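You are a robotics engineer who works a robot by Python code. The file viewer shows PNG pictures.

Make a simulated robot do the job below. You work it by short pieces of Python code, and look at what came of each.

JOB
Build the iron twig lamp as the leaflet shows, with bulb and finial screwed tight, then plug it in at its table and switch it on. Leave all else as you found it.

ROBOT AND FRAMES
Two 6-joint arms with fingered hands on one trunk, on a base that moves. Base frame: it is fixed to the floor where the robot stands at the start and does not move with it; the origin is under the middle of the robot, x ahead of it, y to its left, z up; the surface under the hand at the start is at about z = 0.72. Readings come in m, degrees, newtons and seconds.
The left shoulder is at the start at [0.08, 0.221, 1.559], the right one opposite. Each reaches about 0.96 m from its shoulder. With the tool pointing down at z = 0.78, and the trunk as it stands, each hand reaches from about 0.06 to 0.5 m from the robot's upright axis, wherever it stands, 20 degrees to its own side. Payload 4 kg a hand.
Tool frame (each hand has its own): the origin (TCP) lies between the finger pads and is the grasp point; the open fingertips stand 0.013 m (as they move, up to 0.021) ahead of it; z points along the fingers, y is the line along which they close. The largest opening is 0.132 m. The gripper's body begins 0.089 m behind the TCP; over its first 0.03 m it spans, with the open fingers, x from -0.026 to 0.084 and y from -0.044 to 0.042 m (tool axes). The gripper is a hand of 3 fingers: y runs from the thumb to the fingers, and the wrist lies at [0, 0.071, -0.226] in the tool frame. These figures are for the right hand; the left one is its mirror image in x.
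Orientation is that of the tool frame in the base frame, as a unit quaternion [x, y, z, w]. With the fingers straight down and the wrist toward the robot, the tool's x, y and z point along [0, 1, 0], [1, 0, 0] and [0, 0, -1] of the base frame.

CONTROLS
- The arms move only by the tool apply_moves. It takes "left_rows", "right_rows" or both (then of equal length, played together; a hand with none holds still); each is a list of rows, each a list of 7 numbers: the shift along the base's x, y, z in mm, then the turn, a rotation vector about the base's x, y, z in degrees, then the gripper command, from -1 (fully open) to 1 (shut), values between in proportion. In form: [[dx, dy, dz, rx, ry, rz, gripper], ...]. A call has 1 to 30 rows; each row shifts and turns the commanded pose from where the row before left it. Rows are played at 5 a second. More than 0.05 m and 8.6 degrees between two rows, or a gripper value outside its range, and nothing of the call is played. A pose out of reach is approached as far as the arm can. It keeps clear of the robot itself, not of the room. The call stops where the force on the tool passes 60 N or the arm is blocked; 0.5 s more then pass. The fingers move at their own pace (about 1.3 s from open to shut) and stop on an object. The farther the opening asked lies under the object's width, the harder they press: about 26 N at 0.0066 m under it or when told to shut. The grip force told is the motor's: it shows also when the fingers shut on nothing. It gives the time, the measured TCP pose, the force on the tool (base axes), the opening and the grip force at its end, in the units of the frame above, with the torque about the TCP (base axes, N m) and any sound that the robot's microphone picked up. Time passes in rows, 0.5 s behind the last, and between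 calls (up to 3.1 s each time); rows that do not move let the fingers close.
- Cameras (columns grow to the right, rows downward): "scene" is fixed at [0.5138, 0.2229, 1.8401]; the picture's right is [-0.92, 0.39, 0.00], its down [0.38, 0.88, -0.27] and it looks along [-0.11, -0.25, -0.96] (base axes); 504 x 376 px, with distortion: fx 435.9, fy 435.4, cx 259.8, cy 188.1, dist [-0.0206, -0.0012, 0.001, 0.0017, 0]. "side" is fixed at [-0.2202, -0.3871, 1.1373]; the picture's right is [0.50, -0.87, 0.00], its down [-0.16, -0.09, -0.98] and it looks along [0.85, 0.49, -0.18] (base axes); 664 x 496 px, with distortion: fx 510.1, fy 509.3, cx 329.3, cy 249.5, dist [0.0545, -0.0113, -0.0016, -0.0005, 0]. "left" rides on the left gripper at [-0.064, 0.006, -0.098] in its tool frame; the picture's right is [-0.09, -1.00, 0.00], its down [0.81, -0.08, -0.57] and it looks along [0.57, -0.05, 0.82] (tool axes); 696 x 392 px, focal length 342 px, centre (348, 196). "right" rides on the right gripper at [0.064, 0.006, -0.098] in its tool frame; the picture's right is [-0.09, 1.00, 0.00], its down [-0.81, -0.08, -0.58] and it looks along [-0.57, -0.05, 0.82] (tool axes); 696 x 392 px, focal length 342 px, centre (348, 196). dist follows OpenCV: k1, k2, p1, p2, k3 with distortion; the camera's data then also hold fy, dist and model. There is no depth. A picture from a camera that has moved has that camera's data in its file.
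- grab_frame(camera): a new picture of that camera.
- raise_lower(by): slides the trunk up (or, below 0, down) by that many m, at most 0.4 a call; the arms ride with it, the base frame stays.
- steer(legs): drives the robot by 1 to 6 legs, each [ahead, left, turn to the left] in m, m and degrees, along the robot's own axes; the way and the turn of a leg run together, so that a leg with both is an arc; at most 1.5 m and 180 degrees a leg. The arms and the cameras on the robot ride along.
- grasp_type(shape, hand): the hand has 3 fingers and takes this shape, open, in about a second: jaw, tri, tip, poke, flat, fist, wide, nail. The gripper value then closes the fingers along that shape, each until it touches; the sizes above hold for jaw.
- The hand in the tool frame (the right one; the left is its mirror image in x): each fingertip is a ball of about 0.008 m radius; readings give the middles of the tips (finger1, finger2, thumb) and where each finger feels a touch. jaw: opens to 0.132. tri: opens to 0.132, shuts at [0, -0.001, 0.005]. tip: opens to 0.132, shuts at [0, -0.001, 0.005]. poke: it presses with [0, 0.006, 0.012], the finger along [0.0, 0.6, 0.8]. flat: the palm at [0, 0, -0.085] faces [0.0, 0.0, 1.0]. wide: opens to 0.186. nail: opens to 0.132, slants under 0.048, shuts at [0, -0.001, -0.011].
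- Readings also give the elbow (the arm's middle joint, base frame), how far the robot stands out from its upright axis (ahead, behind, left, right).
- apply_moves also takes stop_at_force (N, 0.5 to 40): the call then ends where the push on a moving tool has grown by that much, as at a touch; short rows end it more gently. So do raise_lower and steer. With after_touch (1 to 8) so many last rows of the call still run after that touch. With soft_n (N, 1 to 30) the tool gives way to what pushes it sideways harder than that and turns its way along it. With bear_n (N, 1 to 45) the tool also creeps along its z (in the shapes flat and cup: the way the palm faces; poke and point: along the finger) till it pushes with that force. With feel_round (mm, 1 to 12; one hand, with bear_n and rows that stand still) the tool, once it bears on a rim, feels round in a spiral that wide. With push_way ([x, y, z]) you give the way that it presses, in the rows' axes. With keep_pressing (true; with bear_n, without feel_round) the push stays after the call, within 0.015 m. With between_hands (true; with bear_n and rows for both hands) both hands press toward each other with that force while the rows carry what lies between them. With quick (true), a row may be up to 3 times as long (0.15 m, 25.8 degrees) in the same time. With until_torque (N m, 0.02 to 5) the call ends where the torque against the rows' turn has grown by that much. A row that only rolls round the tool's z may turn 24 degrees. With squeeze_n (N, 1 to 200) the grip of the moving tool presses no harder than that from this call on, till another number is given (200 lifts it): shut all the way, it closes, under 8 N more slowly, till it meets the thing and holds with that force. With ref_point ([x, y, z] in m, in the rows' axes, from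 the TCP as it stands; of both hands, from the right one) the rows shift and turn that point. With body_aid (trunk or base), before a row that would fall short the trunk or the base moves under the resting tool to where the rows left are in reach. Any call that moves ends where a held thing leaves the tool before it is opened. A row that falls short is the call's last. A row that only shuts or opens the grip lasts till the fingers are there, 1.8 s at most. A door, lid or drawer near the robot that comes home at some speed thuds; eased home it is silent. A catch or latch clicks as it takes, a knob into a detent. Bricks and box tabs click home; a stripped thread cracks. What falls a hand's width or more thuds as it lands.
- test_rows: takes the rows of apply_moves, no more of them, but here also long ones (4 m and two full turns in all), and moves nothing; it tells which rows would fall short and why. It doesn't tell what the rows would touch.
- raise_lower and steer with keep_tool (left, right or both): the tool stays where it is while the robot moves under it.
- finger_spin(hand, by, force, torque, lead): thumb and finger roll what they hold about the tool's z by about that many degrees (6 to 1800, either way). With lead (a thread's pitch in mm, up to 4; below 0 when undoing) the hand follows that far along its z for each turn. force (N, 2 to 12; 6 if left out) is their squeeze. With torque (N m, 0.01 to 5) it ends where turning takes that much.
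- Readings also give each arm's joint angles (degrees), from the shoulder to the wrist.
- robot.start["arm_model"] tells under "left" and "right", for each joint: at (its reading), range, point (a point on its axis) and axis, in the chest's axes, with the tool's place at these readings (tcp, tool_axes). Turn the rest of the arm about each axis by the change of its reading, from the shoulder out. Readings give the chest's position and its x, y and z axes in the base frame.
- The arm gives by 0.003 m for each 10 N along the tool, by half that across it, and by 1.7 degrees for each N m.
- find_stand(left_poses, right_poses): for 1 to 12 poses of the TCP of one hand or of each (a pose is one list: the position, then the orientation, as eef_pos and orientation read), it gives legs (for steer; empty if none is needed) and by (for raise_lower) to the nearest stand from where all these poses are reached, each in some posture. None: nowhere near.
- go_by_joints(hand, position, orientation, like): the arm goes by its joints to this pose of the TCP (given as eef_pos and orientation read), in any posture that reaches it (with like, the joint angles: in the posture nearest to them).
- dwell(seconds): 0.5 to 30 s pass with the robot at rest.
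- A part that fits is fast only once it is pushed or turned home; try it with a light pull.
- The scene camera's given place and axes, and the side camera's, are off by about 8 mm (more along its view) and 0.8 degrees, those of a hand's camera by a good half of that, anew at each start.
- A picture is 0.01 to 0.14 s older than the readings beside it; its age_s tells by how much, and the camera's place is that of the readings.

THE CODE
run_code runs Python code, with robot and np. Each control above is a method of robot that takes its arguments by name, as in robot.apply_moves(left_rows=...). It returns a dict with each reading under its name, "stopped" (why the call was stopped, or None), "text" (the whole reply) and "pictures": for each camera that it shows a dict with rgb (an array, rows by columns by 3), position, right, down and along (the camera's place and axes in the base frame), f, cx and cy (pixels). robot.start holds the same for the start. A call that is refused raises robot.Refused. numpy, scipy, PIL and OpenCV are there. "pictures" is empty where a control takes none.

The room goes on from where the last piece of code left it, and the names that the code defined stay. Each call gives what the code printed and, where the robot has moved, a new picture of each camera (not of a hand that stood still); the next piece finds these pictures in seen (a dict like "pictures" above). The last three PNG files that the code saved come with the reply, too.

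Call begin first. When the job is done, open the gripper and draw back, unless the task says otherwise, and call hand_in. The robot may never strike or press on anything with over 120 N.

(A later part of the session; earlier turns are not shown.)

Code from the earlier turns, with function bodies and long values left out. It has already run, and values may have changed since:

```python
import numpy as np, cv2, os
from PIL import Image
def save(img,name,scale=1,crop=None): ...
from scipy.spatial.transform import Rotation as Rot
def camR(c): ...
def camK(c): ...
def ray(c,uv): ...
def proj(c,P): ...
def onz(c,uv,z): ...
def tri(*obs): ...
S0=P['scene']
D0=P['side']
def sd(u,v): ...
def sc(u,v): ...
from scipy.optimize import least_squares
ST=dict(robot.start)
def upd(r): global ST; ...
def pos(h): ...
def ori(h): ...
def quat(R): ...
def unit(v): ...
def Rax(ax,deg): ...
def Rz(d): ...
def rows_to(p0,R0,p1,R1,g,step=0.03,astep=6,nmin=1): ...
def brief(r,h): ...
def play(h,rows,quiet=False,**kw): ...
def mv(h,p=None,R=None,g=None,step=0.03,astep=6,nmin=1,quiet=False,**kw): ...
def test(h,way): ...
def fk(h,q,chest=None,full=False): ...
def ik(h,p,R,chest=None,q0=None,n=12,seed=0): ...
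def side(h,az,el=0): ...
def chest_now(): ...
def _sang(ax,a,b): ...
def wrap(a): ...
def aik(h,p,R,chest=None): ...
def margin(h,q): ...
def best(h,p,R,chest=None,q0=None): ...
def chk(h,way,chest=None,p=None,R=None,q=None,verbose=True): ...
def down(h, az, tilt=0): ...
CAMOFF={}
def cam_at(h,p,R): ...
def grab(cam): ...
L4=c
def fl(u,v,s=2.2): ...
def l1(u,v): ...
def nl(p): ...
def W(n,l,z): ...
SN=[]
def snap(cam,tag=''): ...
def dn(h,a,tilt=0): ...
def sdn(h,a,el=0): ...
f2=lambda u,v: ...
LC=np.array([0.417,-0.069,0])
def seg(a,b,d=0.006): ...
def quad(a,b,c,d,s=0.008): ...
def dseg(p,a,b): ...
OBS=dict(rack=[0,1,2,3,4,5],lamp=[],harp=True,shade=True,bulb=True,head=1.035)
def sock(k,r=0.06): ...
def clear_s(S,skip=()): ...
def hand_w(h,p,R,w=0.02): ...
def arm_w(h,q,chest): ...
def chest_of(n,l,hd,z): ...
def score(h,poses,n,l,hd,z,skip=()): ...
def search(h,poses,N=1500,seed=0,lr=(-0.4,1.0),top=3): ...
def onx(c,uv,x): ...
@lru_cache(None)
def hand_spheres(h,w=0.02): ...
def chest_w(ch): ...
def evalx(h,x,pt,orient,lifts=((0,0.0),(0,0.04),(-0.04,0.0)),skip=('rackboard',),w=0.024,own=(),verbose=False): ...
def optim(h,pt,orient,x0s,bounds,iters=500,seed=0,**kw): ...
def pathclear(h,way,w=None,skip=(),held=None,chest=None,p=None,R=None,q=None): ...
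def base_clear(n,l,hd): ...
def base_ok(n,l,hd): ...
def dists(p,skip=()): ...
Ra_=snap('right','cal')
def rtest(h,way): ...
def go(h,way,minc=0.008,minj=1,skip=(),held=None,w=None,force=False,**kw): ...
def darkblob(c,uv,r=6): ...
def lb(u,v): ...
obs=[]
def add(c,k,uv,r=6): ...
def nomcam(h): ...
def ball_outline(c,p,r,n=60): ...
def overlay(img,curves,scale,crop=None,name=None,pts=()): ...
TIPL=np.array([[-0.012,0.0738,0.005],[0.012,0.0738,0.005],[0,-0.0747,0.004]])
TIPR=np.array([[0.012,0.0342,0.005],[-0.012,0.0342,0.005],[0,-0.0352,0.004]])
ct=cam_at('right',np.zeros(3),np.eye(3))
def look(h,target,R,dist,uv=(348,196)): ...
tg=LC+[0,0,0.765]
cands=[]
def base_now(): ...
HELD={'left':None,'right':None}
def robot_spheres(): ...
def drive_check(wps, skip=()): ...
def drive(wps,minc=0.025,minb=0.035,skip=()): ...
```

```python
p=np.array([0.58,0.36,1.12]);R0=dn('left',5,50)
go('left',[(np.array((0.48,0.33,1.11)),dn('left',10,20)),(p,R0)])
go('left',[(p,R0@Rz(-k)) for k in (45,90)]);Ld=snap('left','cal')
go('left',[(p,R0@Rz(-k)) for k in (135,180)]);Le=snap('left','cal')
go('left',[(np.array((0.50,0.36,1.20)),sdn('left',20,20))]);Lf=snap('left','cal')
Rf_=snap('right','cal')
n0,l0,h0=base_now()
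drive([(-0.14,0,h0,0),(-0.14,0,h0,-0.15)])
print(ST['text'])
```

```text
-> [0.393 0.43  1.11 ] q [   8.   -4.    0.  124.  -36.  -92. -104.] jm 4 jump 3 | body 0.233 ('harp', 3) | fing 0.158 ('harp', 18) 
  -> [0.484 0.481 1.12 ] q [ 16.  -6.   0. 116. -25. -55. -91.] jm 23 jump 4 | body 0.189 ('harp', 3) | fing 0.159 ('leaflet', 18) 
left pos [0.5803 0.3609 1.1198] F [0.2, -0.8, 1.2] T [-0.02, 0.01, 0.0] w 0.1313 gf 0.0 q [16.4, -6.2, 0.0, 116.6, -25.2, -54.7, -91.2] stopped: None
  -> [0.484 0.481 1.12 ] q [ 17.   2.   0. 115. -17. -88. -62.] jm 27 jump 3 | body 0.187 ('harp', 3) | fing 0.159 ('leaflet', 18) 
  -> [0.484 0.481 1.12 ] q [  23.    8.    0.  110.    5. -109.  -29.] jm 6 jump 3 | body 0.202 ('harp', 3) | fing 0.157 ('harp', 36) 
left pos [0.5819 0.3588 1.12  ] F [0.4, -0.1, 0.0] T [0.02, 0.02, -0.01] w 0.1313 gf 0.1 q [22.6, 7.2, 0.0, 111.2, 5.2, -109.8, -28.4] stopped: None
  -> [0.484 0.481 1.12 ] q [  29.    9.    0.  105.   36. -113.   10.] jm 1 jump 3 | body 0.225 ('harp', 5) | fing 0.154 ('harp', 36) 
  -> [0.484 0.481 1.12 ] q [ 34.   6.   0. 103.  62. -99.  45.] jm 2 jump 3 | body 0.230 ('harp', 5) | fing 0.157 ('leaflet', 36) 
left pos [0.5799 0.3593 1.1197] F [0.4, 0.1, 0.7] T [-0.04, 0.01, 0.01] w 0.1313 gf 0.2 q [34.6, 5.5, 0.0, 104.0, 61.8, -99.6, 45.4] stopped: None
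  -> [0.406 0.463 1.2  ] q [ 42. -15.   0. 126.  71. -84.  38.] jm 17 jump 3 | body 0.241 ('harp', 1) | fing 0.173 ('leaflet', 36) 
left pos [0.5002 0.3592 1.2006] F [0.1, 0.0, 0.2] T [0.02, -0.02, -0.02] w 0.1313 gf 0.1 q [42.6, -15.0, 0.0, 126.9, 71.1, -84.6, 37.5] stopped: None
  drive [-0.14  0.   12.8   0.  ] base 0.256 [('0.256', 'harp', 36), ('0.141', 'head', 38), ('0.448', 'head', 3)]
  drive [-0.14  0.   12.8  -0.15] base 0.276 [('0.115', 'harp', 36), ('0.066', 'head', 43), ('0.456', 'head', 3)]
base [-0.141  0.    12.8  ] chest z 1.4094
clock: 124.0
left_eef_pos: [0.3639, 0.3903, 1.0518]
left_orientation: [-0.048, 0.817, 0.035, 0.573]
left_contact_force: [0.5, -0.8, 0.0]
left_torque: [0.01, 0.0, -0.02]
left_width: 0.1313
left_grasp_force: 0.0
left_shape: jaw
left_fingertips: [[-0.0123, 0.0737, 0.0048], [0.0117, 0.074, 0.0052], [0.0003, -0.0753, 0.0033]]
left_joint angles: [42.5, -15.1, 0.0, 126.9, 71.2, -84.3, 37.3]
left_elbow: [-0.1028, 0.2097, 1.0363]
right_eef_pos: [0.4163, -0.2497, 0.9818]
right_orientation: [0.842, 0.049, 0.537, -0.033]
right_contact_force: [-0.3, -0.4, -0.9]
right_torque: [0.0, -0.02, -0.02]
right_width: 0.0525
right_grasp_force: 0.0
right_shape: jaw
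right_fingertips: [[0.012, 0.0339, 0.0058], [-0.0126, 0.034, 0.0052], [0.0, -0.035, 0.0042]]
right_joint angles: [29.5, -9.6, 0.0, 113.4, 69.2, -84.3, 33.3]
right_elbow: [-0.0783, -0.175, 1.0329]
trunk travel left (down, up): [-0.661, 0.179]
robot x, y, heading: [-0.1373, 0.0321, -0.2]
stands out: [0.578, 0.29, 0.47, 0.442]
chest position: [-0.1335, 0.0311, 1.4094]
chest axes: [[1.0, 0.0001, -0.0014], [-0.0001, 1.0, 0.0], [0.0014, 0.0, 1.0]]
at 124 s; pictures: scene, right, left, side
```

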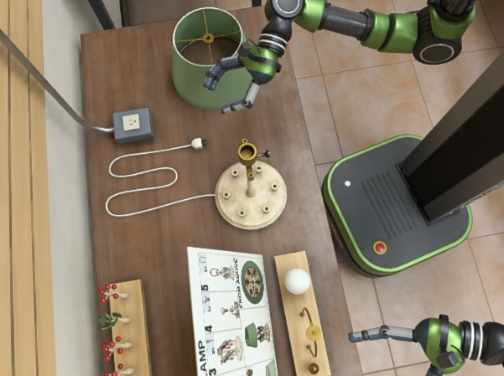

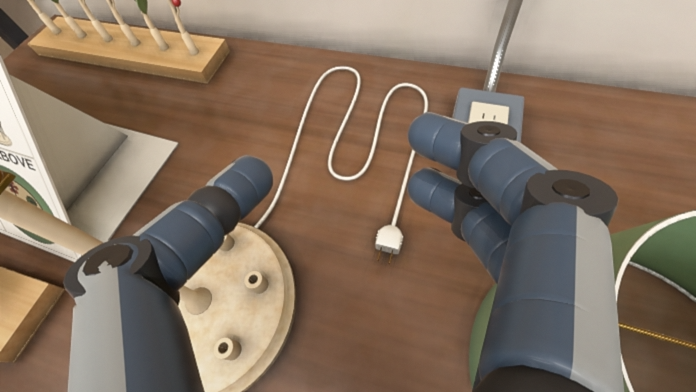

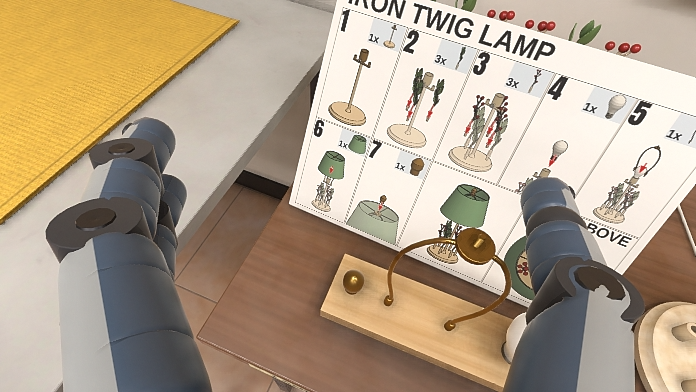

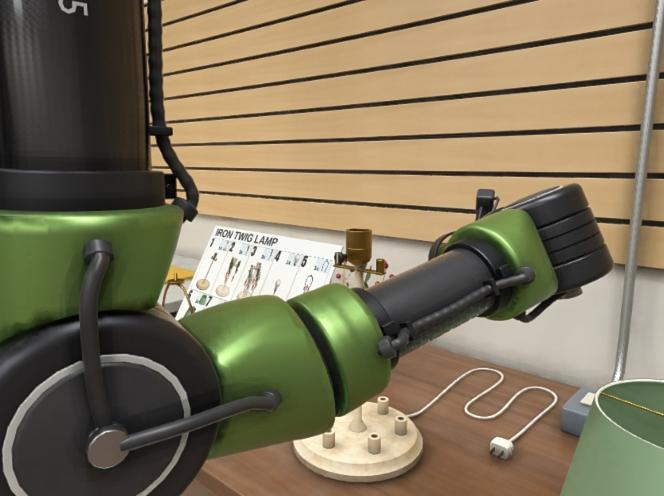

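```python
_d1=dists
def dists(p,skip=()):
    D=_d1(p,skip)
    D['sidecam']=dseg(p,np.array([-0.25,-0.405,0.0]),np.array([-0.25,-0.405,1.14]))-0.04
    return D
play('right',[[0,0,0,0,0,0,-1]]*2,quiet=True)
tg=LC+[0,0,0.765]
cr=[]
for R,d in ((sdn('right',45,20),0.33),(sdn('right',25,10),0.30),(sdn('right',35,25)@Rz(-45),0.33),(sdn('right',25,35)@Rz(-90),0.33),(dn('right',40,20),0.30)):
    p=look('right',tg,R,d,(348,170));cr.append((p,R))
print(pathclear('right',[(W(0.36,-0.14,0.97),sdn('right',35,20))]+cr))
cl=[]
for R,d in ((sdn('left',-20,10),0.36),(sdn('left',-45,15),0.30),(sdn('left',-35,30)@Rz(45),0.33)):
    p=look('left',tg,R,d,(348,170));cl.append((p,R))
print(pathclear('left',[(W(0.30,0.25,1.03),sdn('left',-10,20))]+cl))
```

```text
-> [ 0.36 -0.14  0.97] q [  40.  -17.    0.  115.   76. -105.   17.] jm 10 jump 3 | body 0.127 ('shade', 0) | fing 0.044 ('head', 36) 
  -> [ 0.331 -0.079  0.926] q [  31.  -19.    0.  108.   74. -104.    9.] jm 10 jump 2 | body 0.123 ('shade', 11) | fing 0.085 ('shade', 18) 
  -> [ 0.297 -0.041  0.88 ] q [ 13. -32.   0. 102.  91. -65. -12.] jm 15 jump 7 | body 0.131 ('shade', 11) | fing 0.109 ('head', 0) 
  -> [0.274 0.004 0.916] q [ -6. -32.   0. 126.  37. -72.   8.] jm 21 jump 3 | body 0.087 ('sidecam', 23) | fing 0.059 ('head', 0) 
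  -> [0.245 0.059 0.88 ] q [-44. -23.   0. 122.  -8. -87.  31.] jm 20 jump 4 | body 0.047 ('sidecam', 23) | fing 0.058 ('head', 0) 
  -> [ 0.311 -0.056  0.885] q [-21. -17.   0. 123. -38. -83. -92.] jm 18 jump 4 | body 0.068 ('sidecam', 23) | fing 0.096 ('table', 36) 
(0.046595702450873286, 10.064907517799398, array([-20.8146, -17.1882,   0.    , 122.8508, -37.9525, -83.0352, -91.9276]))
  -> [0.3  0.25 1.03] q [ 17. -19.   0. 126.  73. -87.  32.] jm 20 jump 2 | body 0.179 ('harp', 0) | fing 0.089 ('harp', 0) 
  -> [0.249 0.101 0.919] q [ -9. -29.   0. 107.  87. -63.  -3.] jm 22 jump 2 | body 0.182 ('harp', 0) | fing 0.094 ('harp', 0) 
  -> [0.335 0.125 0.892] q [   3.   -2.    0.   84.   77. -100.   -0.] jm 15 jump 6 | body 0.048 ('harp', 11) | fing 0.093 ('bulb', 9) 
  -> [0.285 0.041 0.927] q [-23. -13.   0. 117.  37. -89.  10.] jm 16 jump 3 | body 0.059 ('harp', 11) | fing 0.039 ('head', 18) 
(0.04336524585653065, 15.081809854478067, array([-23.2638, -13.2212,   0.    , 117.3305,  36.6077, -89.482 ,  10.0892]))
at 125 s; pictures: scene, right, side
```

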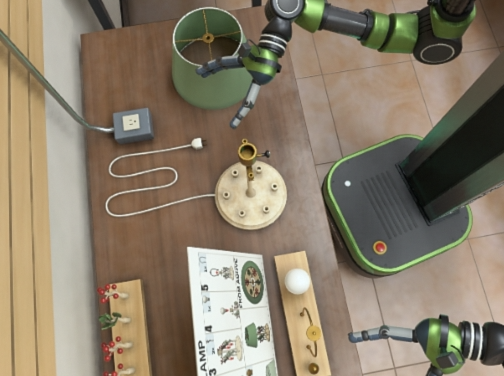

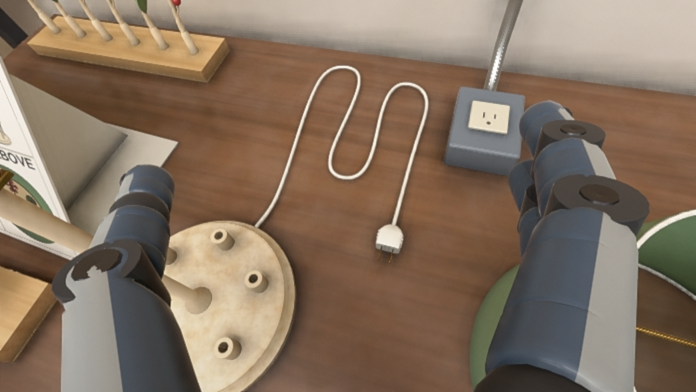

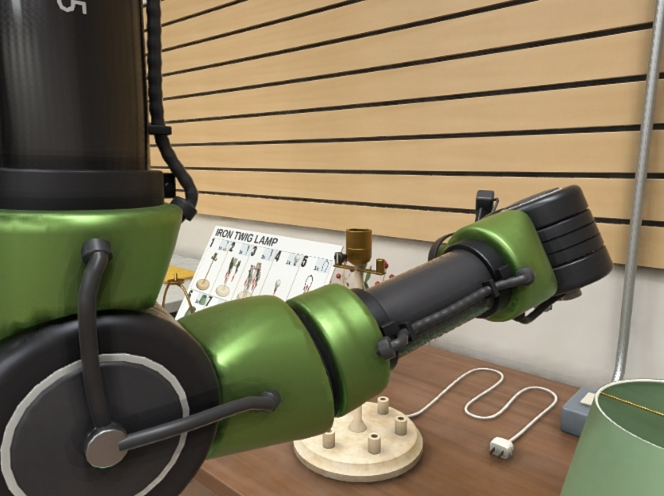

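```python
RV=[snap('right','lamp')]
try:
    go('right',[(W(0.36,-0.14,0.97),sdn('right',35,20))])
    for p,R in cr:
        go('right',[(p,R)]);play('right',[[0,0,0,0,0,0,-1]],quiet=True);RV.append(snap('right','lamp'))
except RuntimeError as e: print('ERR',e)
def mosaic(ims,cols=2):
    ims=list(ims)
    while len(ims)%cols: ims.append(np.zeros_like(ims[0]))
    return np.vstack([np.hstack(ims[i:i+cols]) for i in range(0,len(ims),cols)])
save(mosaic([c['rgb'] for c in RV]),'a.png')
```

```text
-> [ 0.36 -0.14  0.97] q [  40.  -17.    0.  115.   76. -105.   17.] jm 10 jump 3 | body 0.127 ('shade', 0) | fing 0.044 ('head', 36) 
right pos [ 0.3193 -0.217   0.9719] F [-0.2, 0.3, 0.1] T [-0.02, 0.0, -0.02] w 0.132 gf 0.0 q [40.1, -17.6, 0.0, 115.1, 76.2, -105.1, 16.6] stopped: None
  -> [ 0.331 -0.079  0.926] q [  31.  -19.    0.  108.   74. -104.    9.] jm 10 jump 2 | body 0.123 ('shade', 11) | fing 0.086 ('shade', 18) 
right pos [ 0.3041 -0.1513  0.9238] F [0.1, -0.1, 0.0] T [-0.02, -0.03, -0.02] w 0.132 gf 0.1 q [31.7, -18.7, 0.0, 108.3, 74.1, -105.2, 8.6] stopped: None
  -> [ 0.297 -0.041  0.88 ] q [ 13. -32.   0. 102.  91. -65. -12.] jm 15 jump 7 | body 0.129 ('shade', 11) | fing 0.110 ('head', 0) 
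ERR right hand would fall short: row 1, 2 (row 1: the arm would meet the robot's body; short by 0.015 m and 5.0 degrees; the last pose is in reach with the trunk moved by 0.05 m; with body_aid the robot looks for a place from which the rows are in reach)
right fingertips at the last pose, as now bent (base frame): [[0.302, -0.178, 0.892], [0.298, -0.179, 0.868], [0.269, -0.033, 0.88]]
at 128 s; pictures: scene, right, side, a.png
```

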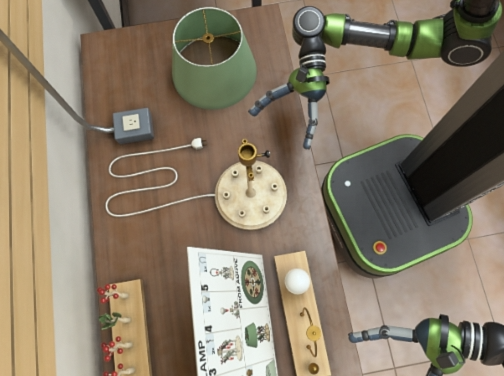

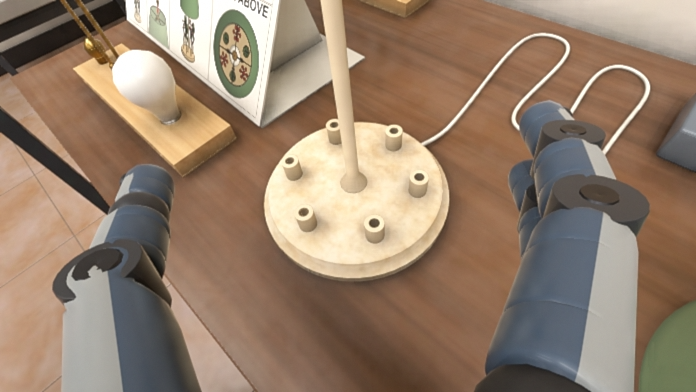

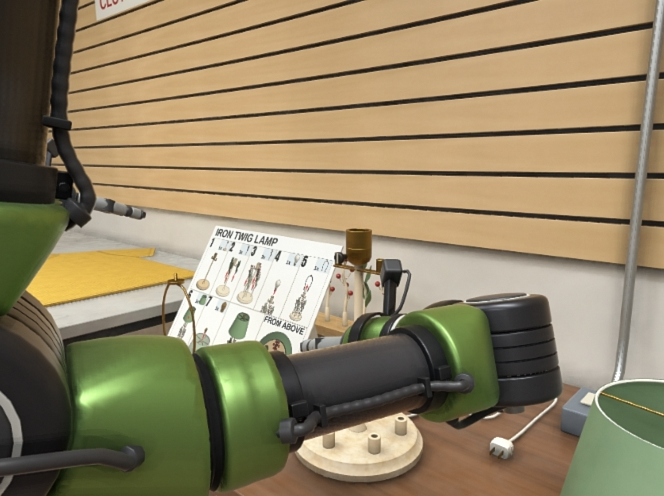

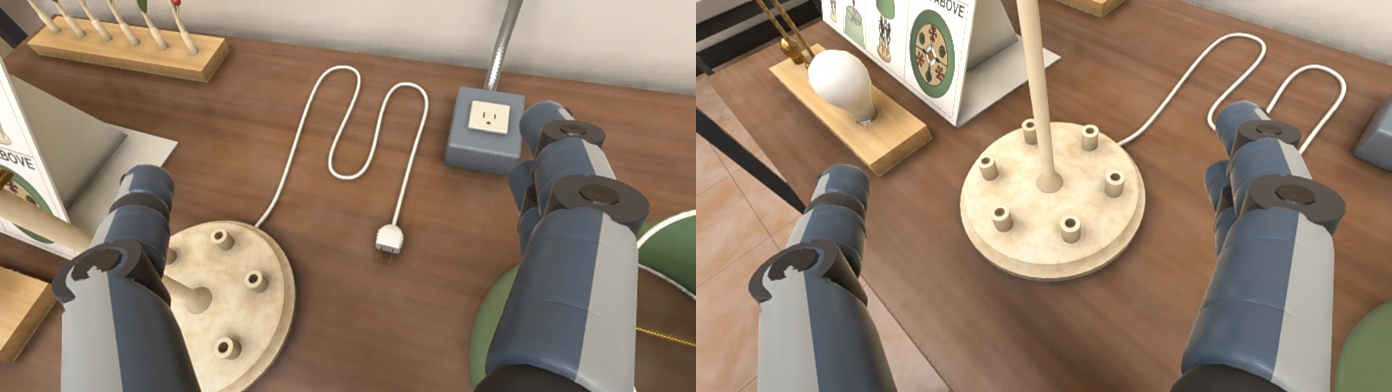

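```python
def selfgap(h,q):
    _,_,pts=fk(h,q,(np.zeros(3),np.eye(3)),True);e=pts[3]
    return np.hypot(max(e[0]+0.05,0),max(abs(e[1])-0.135,0))
try:
    R=sdn('right',35,25)@Rz(-45);go('right',[(look('right',tg,R,0.30,(348,170)),R)]);RV.append(snap('right','lamp'))
    R=sdn('right',35,45)@Rz(-110);go('right',[(look('right',tg,R,0.29,(348,150)),R)]);RV.append(snap('right','lamp'))
    R=dn('right',45,10);go('right',[(look('right',tg,R,0.28,(348,130)),R)]);RV.append(snap('right','lamp'))
    go('right',[(W(0.33,-0.1,0.93),sdn('right',35,45)@Rz(-110)),(W(0.34,-0.14,0.97),sdn('right',35,30)@Rz(-50)),(W(0.40,-0.16,0.99),sdn('right',30,20))])
except RuntimeError as e: print('ERR',e)
LV=[]
try:
    go('left',[(W(0.30,0.25,1.03),sdn('left',-10,20))])
    for R,d in ((sdn('left',-25,15),0.33),(sdn('left',-45,15),0.30),(sdn('left',-35,30)@Rz(45),0.33)):
        go('left',[(look('left',tg,R,d,(348,170)),R)]);LV.append(snap('left','lamp'))
except RuntimeError as e: print('ERR',e)
save(mosaic([c['rgb'] for c in RV[2:]+LV]),'a.png')
```

```text
-> [0.294 0.007 0.895] q [ -4. -29.   0. 120.  38. -71.   6.] jm 12 jump 3 | body 0.097 ('sidecam', 23) | fing 0.056 ('head', 0) 
ERR right hand would fall short: row 2, 3 (row 2: the arm would meet the robot's body; short by 0.03 m and 13.0 degrees; another posture of the arm reaches the last pose; with body_aid the robot looks for a place from which the rows are in reach)
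right fingertips at the last pose, as now bent (base frame): [[0.333, -0.089, 0.948], [0.332, -0.108, 0.933], [0.252, -0.018, 0.845]]
  -> [0.3  0.25 1.03] q [ 17. -19.   0. 126.  73. -87.  32.] jm 20 jump 2 | body 0.180 ('harp', 0) | fing 0.089 ('harp', 0) 
left pos [0.3487 0.1745 1.0322] F [0.4, 0.2, 0.3] T [-0.03, -0.02, -0.01] w 0.1313 gf 0.1 q [16.6, -19.7, 0.0, 127.2, 72.6, -86.7, 32.5] stopped: None
  -> [0.288 0.1   0.913] q [ -7. -21.   0. 105.  80. -71.   7.] jm 22 jump 2 | body 0.170 ('head', 3) | fing 0.095 ('harp', 0) 
left pos [0.3031 0.0318 0.9134] F [0.0, 0.9, -0.3] T [-0.01, 0.02, -0.03] w 0.1313 gf 0.1 q [-7.3, -21.9, 0.0, 105.2, 80.6, -70.6, 6.5] stopped: None
  -> [0.335 0.125 0.892] q [   3.   -2.    0.   84.   77. -100.   -0.] jm 15 jump 6 | body 0.048 ('harp', 11) | fing 0.093 ('bulb', 9) 
left pos [0.3529 0.0488 0.8906] F [-0.5, 0.1, -0.4] T [0.0, -0.03, 0.0] w 0.1313 gf 0.1 q [3.0, -2.7, 0.0, 85.2, 76.5, -100.4, -0.4] stopped: None
  -> [0.285 0.041 0.927] q [-23. -13.   0. 117.  37. -89.  10.] jm 16 jump 3 | body 0.058 ('harp', 11) | fing 0.039 ('head', 18) 
left pos [ 0.2865 -0.0242  0.9272] F [-0.3, -0.2, -0.5] T [-0.04, 0.02, -0.05] w 0.1313 gf 0.1 q [-23.7, -13.5, 0.0, 117.9, 36.5, -89.3, 10.7] stopped: None
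at 136 s; pictures: scene, left, side, a.png
```

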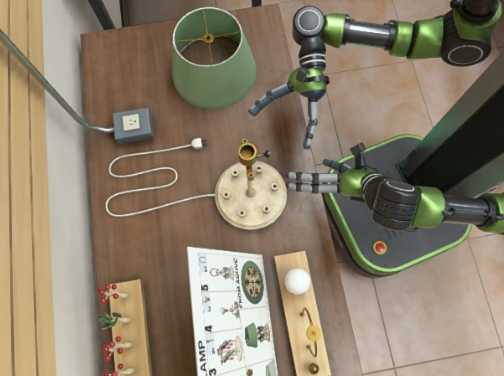

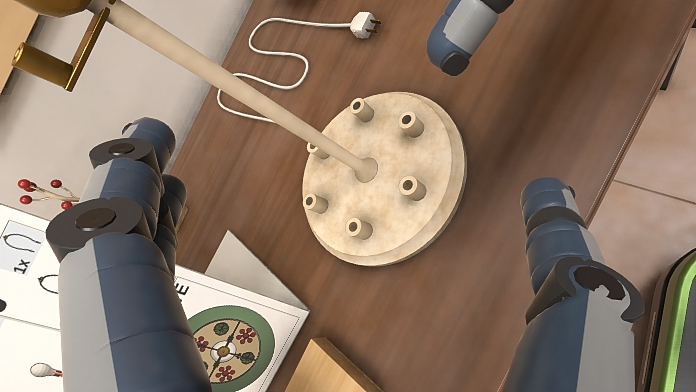

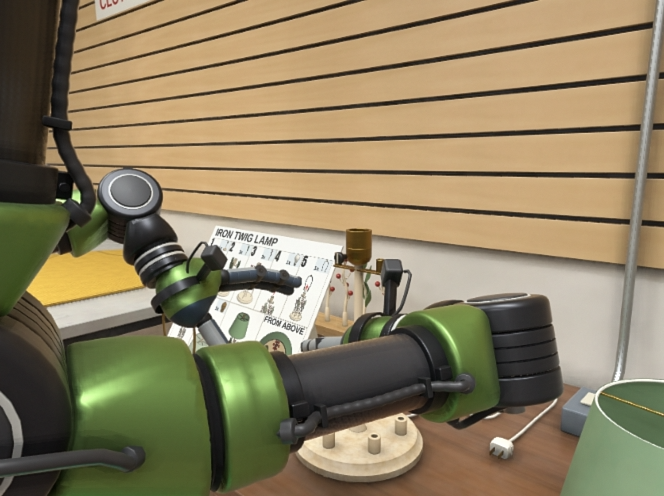

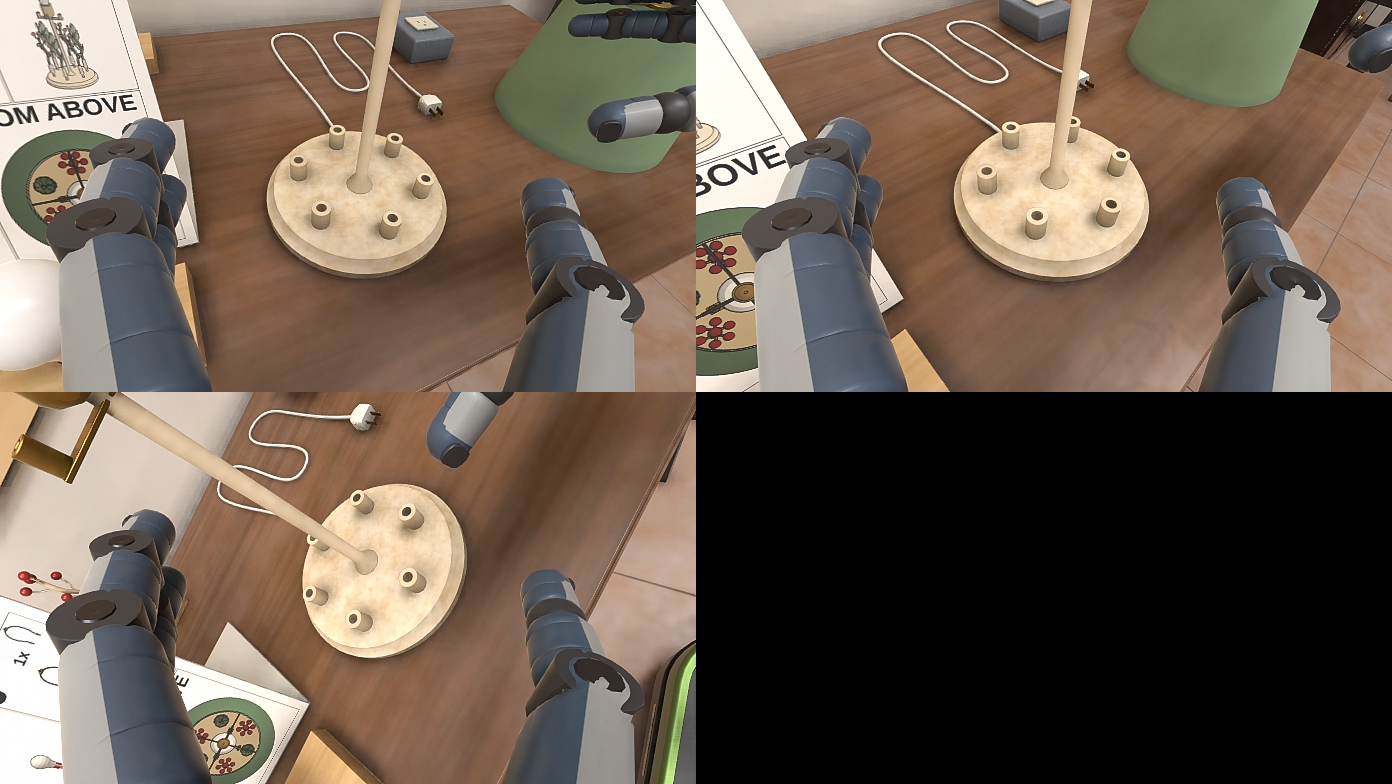

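```python
go('left',[(W(0.29,0.12,0.95),sdn('left',-25,20)),(W(0.30,0.30,1.05),sdn('left',0,20))])
n0,l0,h0=base_now();drive([(-0.21,0,h0,0)])
try:
    R=sdn('right',25,12);go('right',[(look('right',tg,R,0.29,(348,170)),R)]);RV.append(snap('right','lamp'))
    R=sdn('right',35,25)@Rz(-45);go('right',[(look('right',tg,R,0.30,(348,170)),R)]);RV.append(snap('right','lamp'))
    R=sdn('right',35,45)@Rz(-110);go('right',[(look('right',tg,R,0.29,(348,150)),R)]);RV.append(snap('right','lamp'))
    R=dn('right',45,10);go('right',[(look('right',tg,R,0.28,(348,130)),R)]);RV.append(snap('right','lamp'))
    go('right',[(W(0.33,-0.1,0.93),sdn('right',35,45)@Rz(-110)),(W(0.34,-0.14,0.97),sdn('right',35,30)@Rz(-50))])
    go('right',[(W(0.40,-0.16,0.99),sdn('right',30,20))])
except RuntimeError as e: print('ERR',e)
save(mosaic([c['rgb'] for c in RV[2:]]),'a.png')
```

```text
-> [0.29 0.12 0.95] q [ -3. -21.   0. 114.  74. -78.  20.] jm 26 jump 3 | body 0.144 ('head', 3) | fing 0.044 ('head', 18) 
  -> [0.3  0.3  1.05] q [ 21. -19.   0. 129.  71. -83.  37.] jm 18 jump 2 | body 0.181 ('harp', 0) | fing 0.090 ('harp', 0) 
left pos [0.3602 0.2246 1.0512] F [-0.1, 0.3, 0.8] T [0.0, 0.02, 0.04] w 0.1313 gf 0.0 q [21.3, -19.8, 0.0, 130.5, 70.8, -83.0, 37.1] stopped: None
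  drive [-0.21  0.   12.8   0.  ] base 0.206 [('0.112', 'harp', 0), ('0.115', 'head', 0), ('0.259', 'sidecam', 2)]
base [-0.206  0.    13.1  ] chest z 1.4099
  -> [ 0.307 -0.036  0.878] q [ 11. -21.   0.  97.  87. -63.  -4.] jm 16 jump 6 | body 0.138 ('sidecam', 23) | fing 0.127 ('stem', 36) 
right pos [ 0.2889 -0.1044  0.8783] F [-0.2, 0.3, 0.3] T [0.01, -0.02, 0.01] w 0.132 gf 0.1 q [11.9, -22.2, 0.0, 98.1, 86.6, -63.1, -3.5] stopped: None
  -> [0.294 0.007 0.895] q [ -0. -18.   0. 113.  39. -77.   4.] jm 34 jump 3 | body 0.122 ('sidecam', 23) | fing 0.056 ('head', 0) 
right pos [ 0.2878 -0.0591  0.8957] F [0.7, 0.2, 0.8] T [-0.03, -0.03, 0.01] w 0.132 gf 0.2 q [0.0, -18.7, 0.0, 114.1, 39.0, -76.9, 4.1] stopped: None
  -> [0.281 0.01  0.865] q [-19. -11.   0. 114. -12. -95. -19.] jm 20 jump 2 | body 0.120 ('sidecam', 23) | fing 0.052 ('head', 0) 
right pos [ 0.277  -0.0535  0.8665] F [0.4, 0.4, -0.2] T [0.01, 0.0, 0.01] w 0.132 gf 0.0 q [-19.4, -11.4, 0.0, 114.3, -12.4, -95.7, -19.7] stopped: None
  -> [ 0.364 -0.024  0.911] q [ -15.    8.    0.  104.  -35.  -89. -110.] jm 16 jump 4 | body 0.031 ('head', 0) | fing 0.030 ('head', 34) 
right pos [ 0.3489 -0.1062  0.9106] F [-0.8, 0.4, 0.8] T [0.0, 0.03, -0.01] w 0.132 gf 0.0 q [-14.8, 6.9, 0.0, 105.1, -34.7, -89.2, -110.0] stopped: None
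  -> [ 0.33 -0.1   0.93] q [   3.   -8.    0.  122.   -9. -102.  -43.] jm 13 jump 3 | body 0.037 ('head', 0) | fing 0.034 ('head', 33) 
  -> [ 0.34 -0.14  0.97] q [  26.   -7.    0.  120.   39. -110.   -7.] jm 4 jump 2 | body 0.144 ('sidecam', 23) | fing 0.050 ('head', 18) 
right pos [ 0.2986 -0.214   0.9699] F [-0.2, 0.4, 0.7] T [-0.01, 0.01, 0.01] w 0.132 gf 0.1 q [27.1, -7.8, 0.0, 120.5, 38.8, -110.3, -7.5] stopped: None
  -> [ 0.4  -0.16  0.99] q [ 34.  -3.   0. 105.  76. -96.  24.] jm 5 jump 2 | body 0.133 ('shade', 0) | fing 0.076 ('head', 36) 
right pos [ 0.3544 -0.2458  0.9905] F [0.4, 0.1, 0.7] T [-0.04, 0.0, -0.02] w 0.132 gf 0.1 q [34.1, -3.6, 0.0, 105.9, 75.5, -96.0, 24.2] stopped: None
at 161 s; pictures: scene, right, left, side, a.png
```

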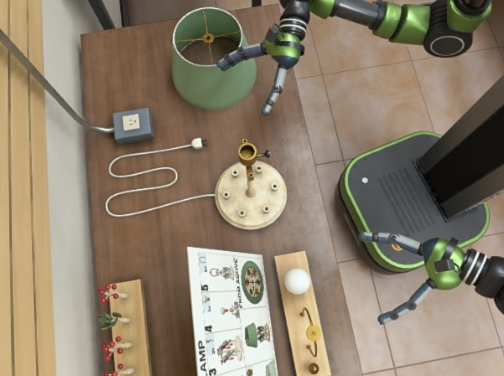

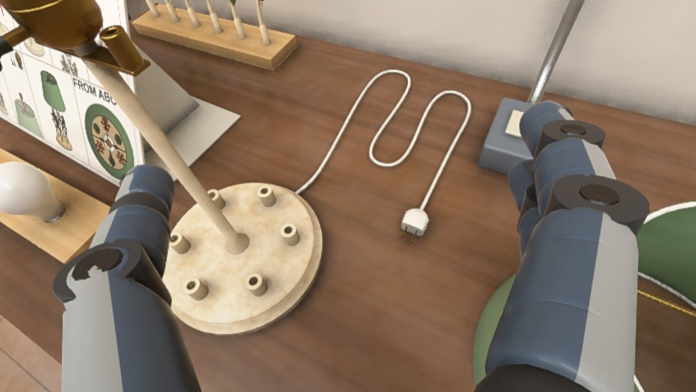

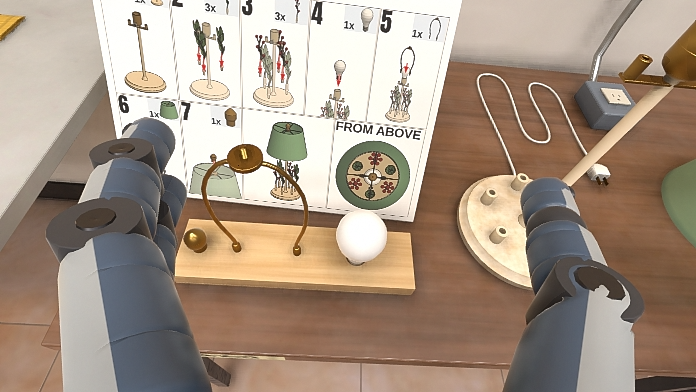

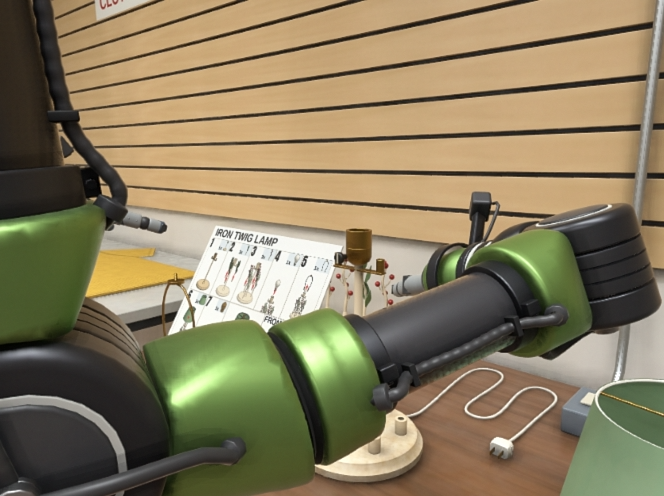

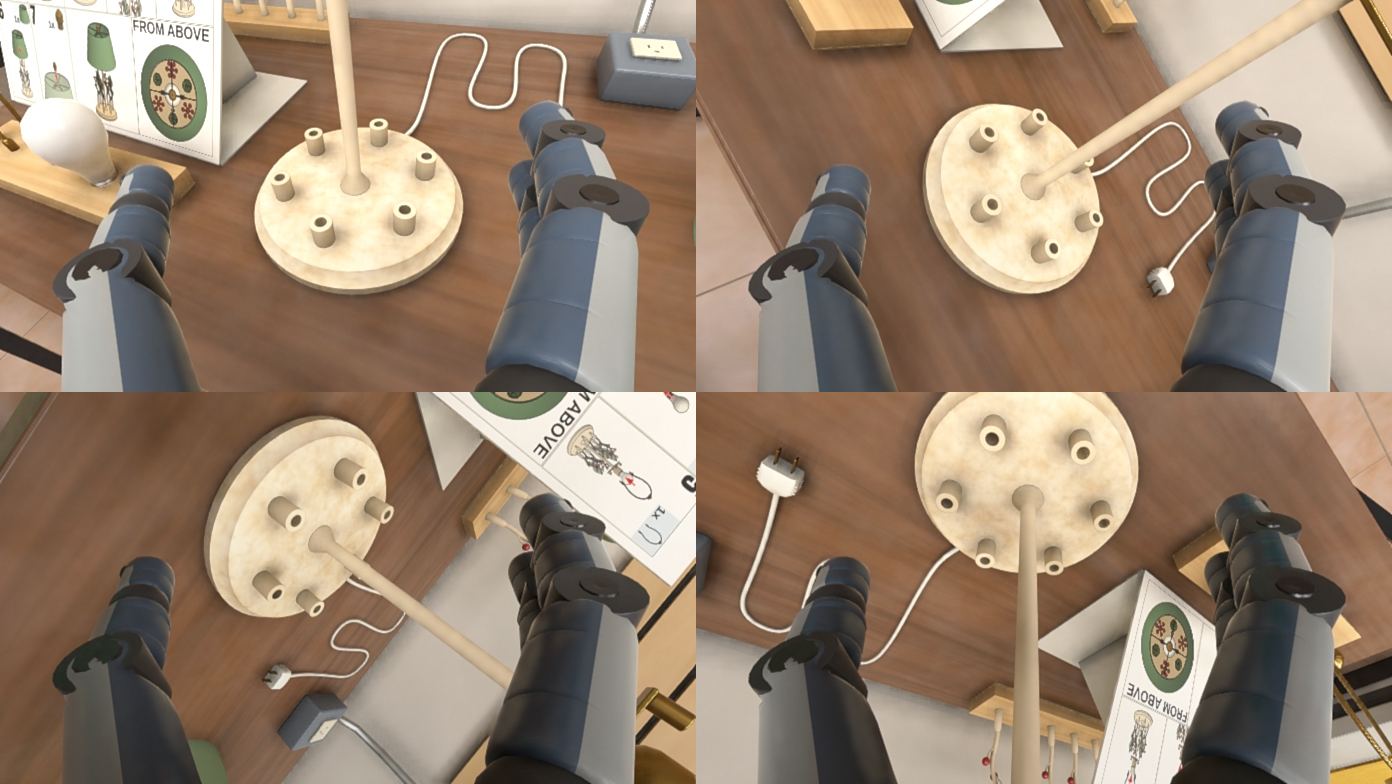

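```python
RV.append(snap('right','lamp'))
for k,uv in {0:(218,236),5:(254,279),4:(226,346)}.items(): add(RV[0],k,uv,5)
for k,uv in {0:(395,129),5:(418,177),4:(374,223),3:(304,212),2:(290,161),1:(332,124)}.items(): add(RV[1],k,uv,5)
for k,uv in {0:(379,123),5:(427,158),4:(404,210),3:(320,223),2:(279,177),1:(313,133)}.items(): add(RV[2],k,uv,5)
for k,uv in {5:(1096,218),4:(1052,249),3:(993,204),2:(989,131),1:(1040,116)}.items(): add(RV[3],k,(uv[0]-696,uv[1]),5)
for k,uv in {3:(295,520),2:(359,479),1:(386,515),5:(315,609),4:(275,594)}.items(): add(RV[4],k,(uv[0],uv[1]-392),5)
for k,uv in {4:(992,438),3:(1083,452),2:(1103,522),1:(1053,566),0:(984,560),5:(946,502)}.items(): add(RV[5],k,(uv[0]-696,uv[1]-392),6)
for k,uv in {0:(264,191),5:(288,229),4:(254,281),3:(192,285),2:(175,239)}.items(): add(RV[6],k,uv,4)
for k,uv in {0:(337,130),1:(297,160),2:(319,207),3:(393,216),4:(427,178),5:(396,138)}.items(): add(LV[0],k,uv,5)
for k,uv in {0:(1010,127),1:(986,171),2:(1037,215),3:(1112,204),4:(1124,155)}.items(): add(LV[1],k,(uv[0]-696,uv[1]),5)
for k,uv in {5:(357,496),4:(406,511),3:(408,577),2:(354,619),1:(310,594)}.items(): add(LV[2],k,(uv[0],uv[1]-392),5)
print()
CAL={k:np.zeros(6) for k in('left','right','scene','side')}
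S0['cam']='scene';D0['cam']='side'
def fix(c,cal=None,extra=None):
    x=(cal or CAL)[c['cam']].copy()
    if extra is not None: x=x+extra
    M=camR(c);p=np.array(c['position'],float)
    if 'tp' in c:
        o,M0=CAMOFF[c['cam']]
        p=0.5*p+0.5*(c['tp']+c['tR']@o)
        M=Rot.from_matrix(np.array([M,M0@c['tR'].T])).mean().as_matrix()
    d=dict(c);d['position']=p+M.T@x[:3];M=Rot.from_rotvec(x[3:]).as_matrix()@M
    d['right'],d['down'],d['along']=M;d.pop('tp',None);return d
views=[];
for c,k,uv in obs:
    if not any(c is v for v in views): views.append(c)
def hexp(x,k): return np.array([x[0]+x[3]*np.cos(x[4]+np.pi/3*k),x[1]+x[3]*np.sin(x[4]+np.pi/3*k),x[2]])
def unpack(x): return {n:x[5+6*i:11+6*i] for i,n in enumerate(('left','right','scene','side'))}
def resid(x,show=False):
    cal=unpack(x);r=[]
    for i,v in enumerate(views):
        e=x[29+6*i:35+6*i];cf=fix(v,cal,e)
        ob=[(k,uv) for c,k,uv in obs if c is v]
        d=np.atleast_2d(proj(cf,[hexp(x,k) for k,uv in ob]))-np.array([uv for k,uv in ob])
        r+=list(d.ravel()/0.35);r+=list(e[:3]/0.0006)+list(e[3:]/0.0015)
        if show: print(v['cam'],'%.2f'%np.abs(d).max(),np.round(e[:3]*1000,1),np.round(np.degrees(e[3:]),2))
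    for n in cal:
        s=(0.004,0.007) if n in('left','right') else (0.007,0.011)
        r+=list(cal[n][:3]/s[0])+list(cal[n][3:]/s[1])
    return np.array(r)
x0=np.r_[0.42,-0.075,0.765,0.064,np.radians(-13),np.zeros(24+6*len(views))]
o=least_squares(resid,x0,loss='soft_l1',x_scale=0.001,max_nfev=30);resid(o.x,True)
HX=o.x[:5].copy();CAL=unpack(o.x);print(HX,np.degrees(HX[4]),nl(HX[:3]))
cov=np.linalg.inv(o.jac.T@o.jac);sg=np.sqrt(np.diag(cov));print(sg[:5]*1000)
for i,n in enumerate(CAL): print(n,np.round(CAL[n][:3]*1000,1),np.round(np.degrees(CAL[n][3:]),2),'+-',np.round(sg[5+6*i:8+6*i]*1000,1))
def toolcam(h):
    c=cam_at(h,np.zeros(3),np.eye(3));c['cam']=h;return fix(c)
a=overlay(L4['rgb'],[ball_outline(toolcam('left'),p,0.008) for p in TIPL],3,(90,100,600,260),'a.png')
b=overlay(Ra_['rgb'],[ball_outline(toolcam('right'),p,0.008) for p in TIPR],4,(180,90,540,260),'b.png')
```

```text
0 [ 0.2 -0.9] 5 [-1.3 -0.7] 4 [-3.2  1.9] 0 [-1.5  1.4] 5 [ 0.8 -0.4] 4 [-0.2 -0.3] 3 [-0.9 -0.2] 2 [-0.9 -0.6] 1 [1.6 0.4] 0 [-0.9  0.6] 5 [-0.5 -2.3] 4 [-0.2 -0.5] 3 [-0.5 -1. ] 2 [0.1 0.1] 1 [-0.1 -0. ] 5 [-0.1 -0.6] 4 [ 1.1 -1.1] 3 [-1.4  0.3] 2 [-0.2  0.8] 1 [-0.3  0.5] 3 [0.4 0.3] 2 [ 1.6 -0. ] 1 [ 0.7 -0.4] 5 [ 1.6 -0.2] 4 [1.4 0. ] 4 [ 0.4 -1.5] 3 [-0.4 -0.6] 2 [0.7 0.7] 1 [0.8 1.6] 0 [0.6 0.4] 5 [0.6 0.9] 0 [-0.2 -0.4] 5 [-0.3  0.7] 4 [-1.1  0.1] 3 [-1.5  0.4] 2 [-1.4 -0.6] 0 [ 0.1 -0.6] 1 [ 1.1 -0.4] 2 [2.  0.3] 3 [-0.9  1.6] 4 [-1.7 -0. ] 5 [-1.3 -0.1] 0 [ 0.5 -0.2] 1 [ 0.2 -0.4] 2 [0.6 0.5] 3 [-1.1 -0.4] 4 [-3.3 -0.8] 5 [-0.8  1.3] 4 [0.1 0.1] 3 [ 0.1 -0.8] 2 [-1.4 -0.8] 1 [-1.1 -1.4] 
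left 0.20 [ 0.6 -0.4 -0.2] [-0.03 -0.05 -0.  ]
left 0.12 [-0.2 -0.7  0. ] [-0.04  0.02 -0.01]
left 0.10 [-0.4 -0.1 -0. ] [-0.02  0.06  0.  ]
left 0.13 [-0.4 -0.  -0.4] [-0.02  0.06  0.01]
left 0.12 [0.2 0.2 0.2] [ 0.03 -0.08  0.02]
left 0.08 [-0.1 -0.1 -0.1] [-0.02  0.03 -0.01]
scene 0.25 [-0. -0. -0.] [-0.01  0.    0.  ]
side 0.18 [ 0. -0. -0.] [-0.   -0.01 -0.  ]
right 0.31 [-0.3  0.2  0.1] [ 0.03  0.03 -0.  ]
right 0.11 [ 0.2 -0.1 -0.2] [-0.02 -0.04 -0.01]
right 0.35 [ 0.1 -0.6 -0.1] [-0.04  0.02  0.02]
right 0.41 [ 0.9 -0.4  0.2] [-0.02 -0.05 -0.01]
right 0.22 [ 0.1  0.3 -0. ] [ 0.02 -0.02 -0.01]
right 1.39 [-0.7  0.7  0. ] [0.01 0.03 0.02]
right 0.15 [-0.1  0.1 -0. ] [ 0.02  0.01 -0.01]
left 0.13 [-0.3  0.8  0. ] [0.08 0.05 0.03]
left 0.77 [0.1 0.5 0.2] [ 0.07 -0.03 -0.02]
left 0.66 [ 0.8 -0.   0.1] [-0.02 -0.11 -0.03]
[ 0.4135 -0.0803  0.7675  0.0638 -0.2236] -12.811259171990796 [0.4209 0.0148 0.7675]
[0.5481 0.3074 0.6334 0.1617 1.8505]
left [-3.4 -0.8 -9. ] [-0.24 -0.07 -0.2 ] +- [0.7 0.7 1.3]
right [ 3.3  3.  -8.3] [ 0.22 -0.22 -0.25] +- [0.7 0.8 1.2]
scene [-0.2 -3.7 -3. ] [-0.6   0.1   0.11] +- [6.1 7.6 5.7]
side [ 1.  -3.6 -1.9] [-0.17 -0.44 -0.12] +- [3.8 4.1 3.5]
at 161 s; pictures: a.png, b.png
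```

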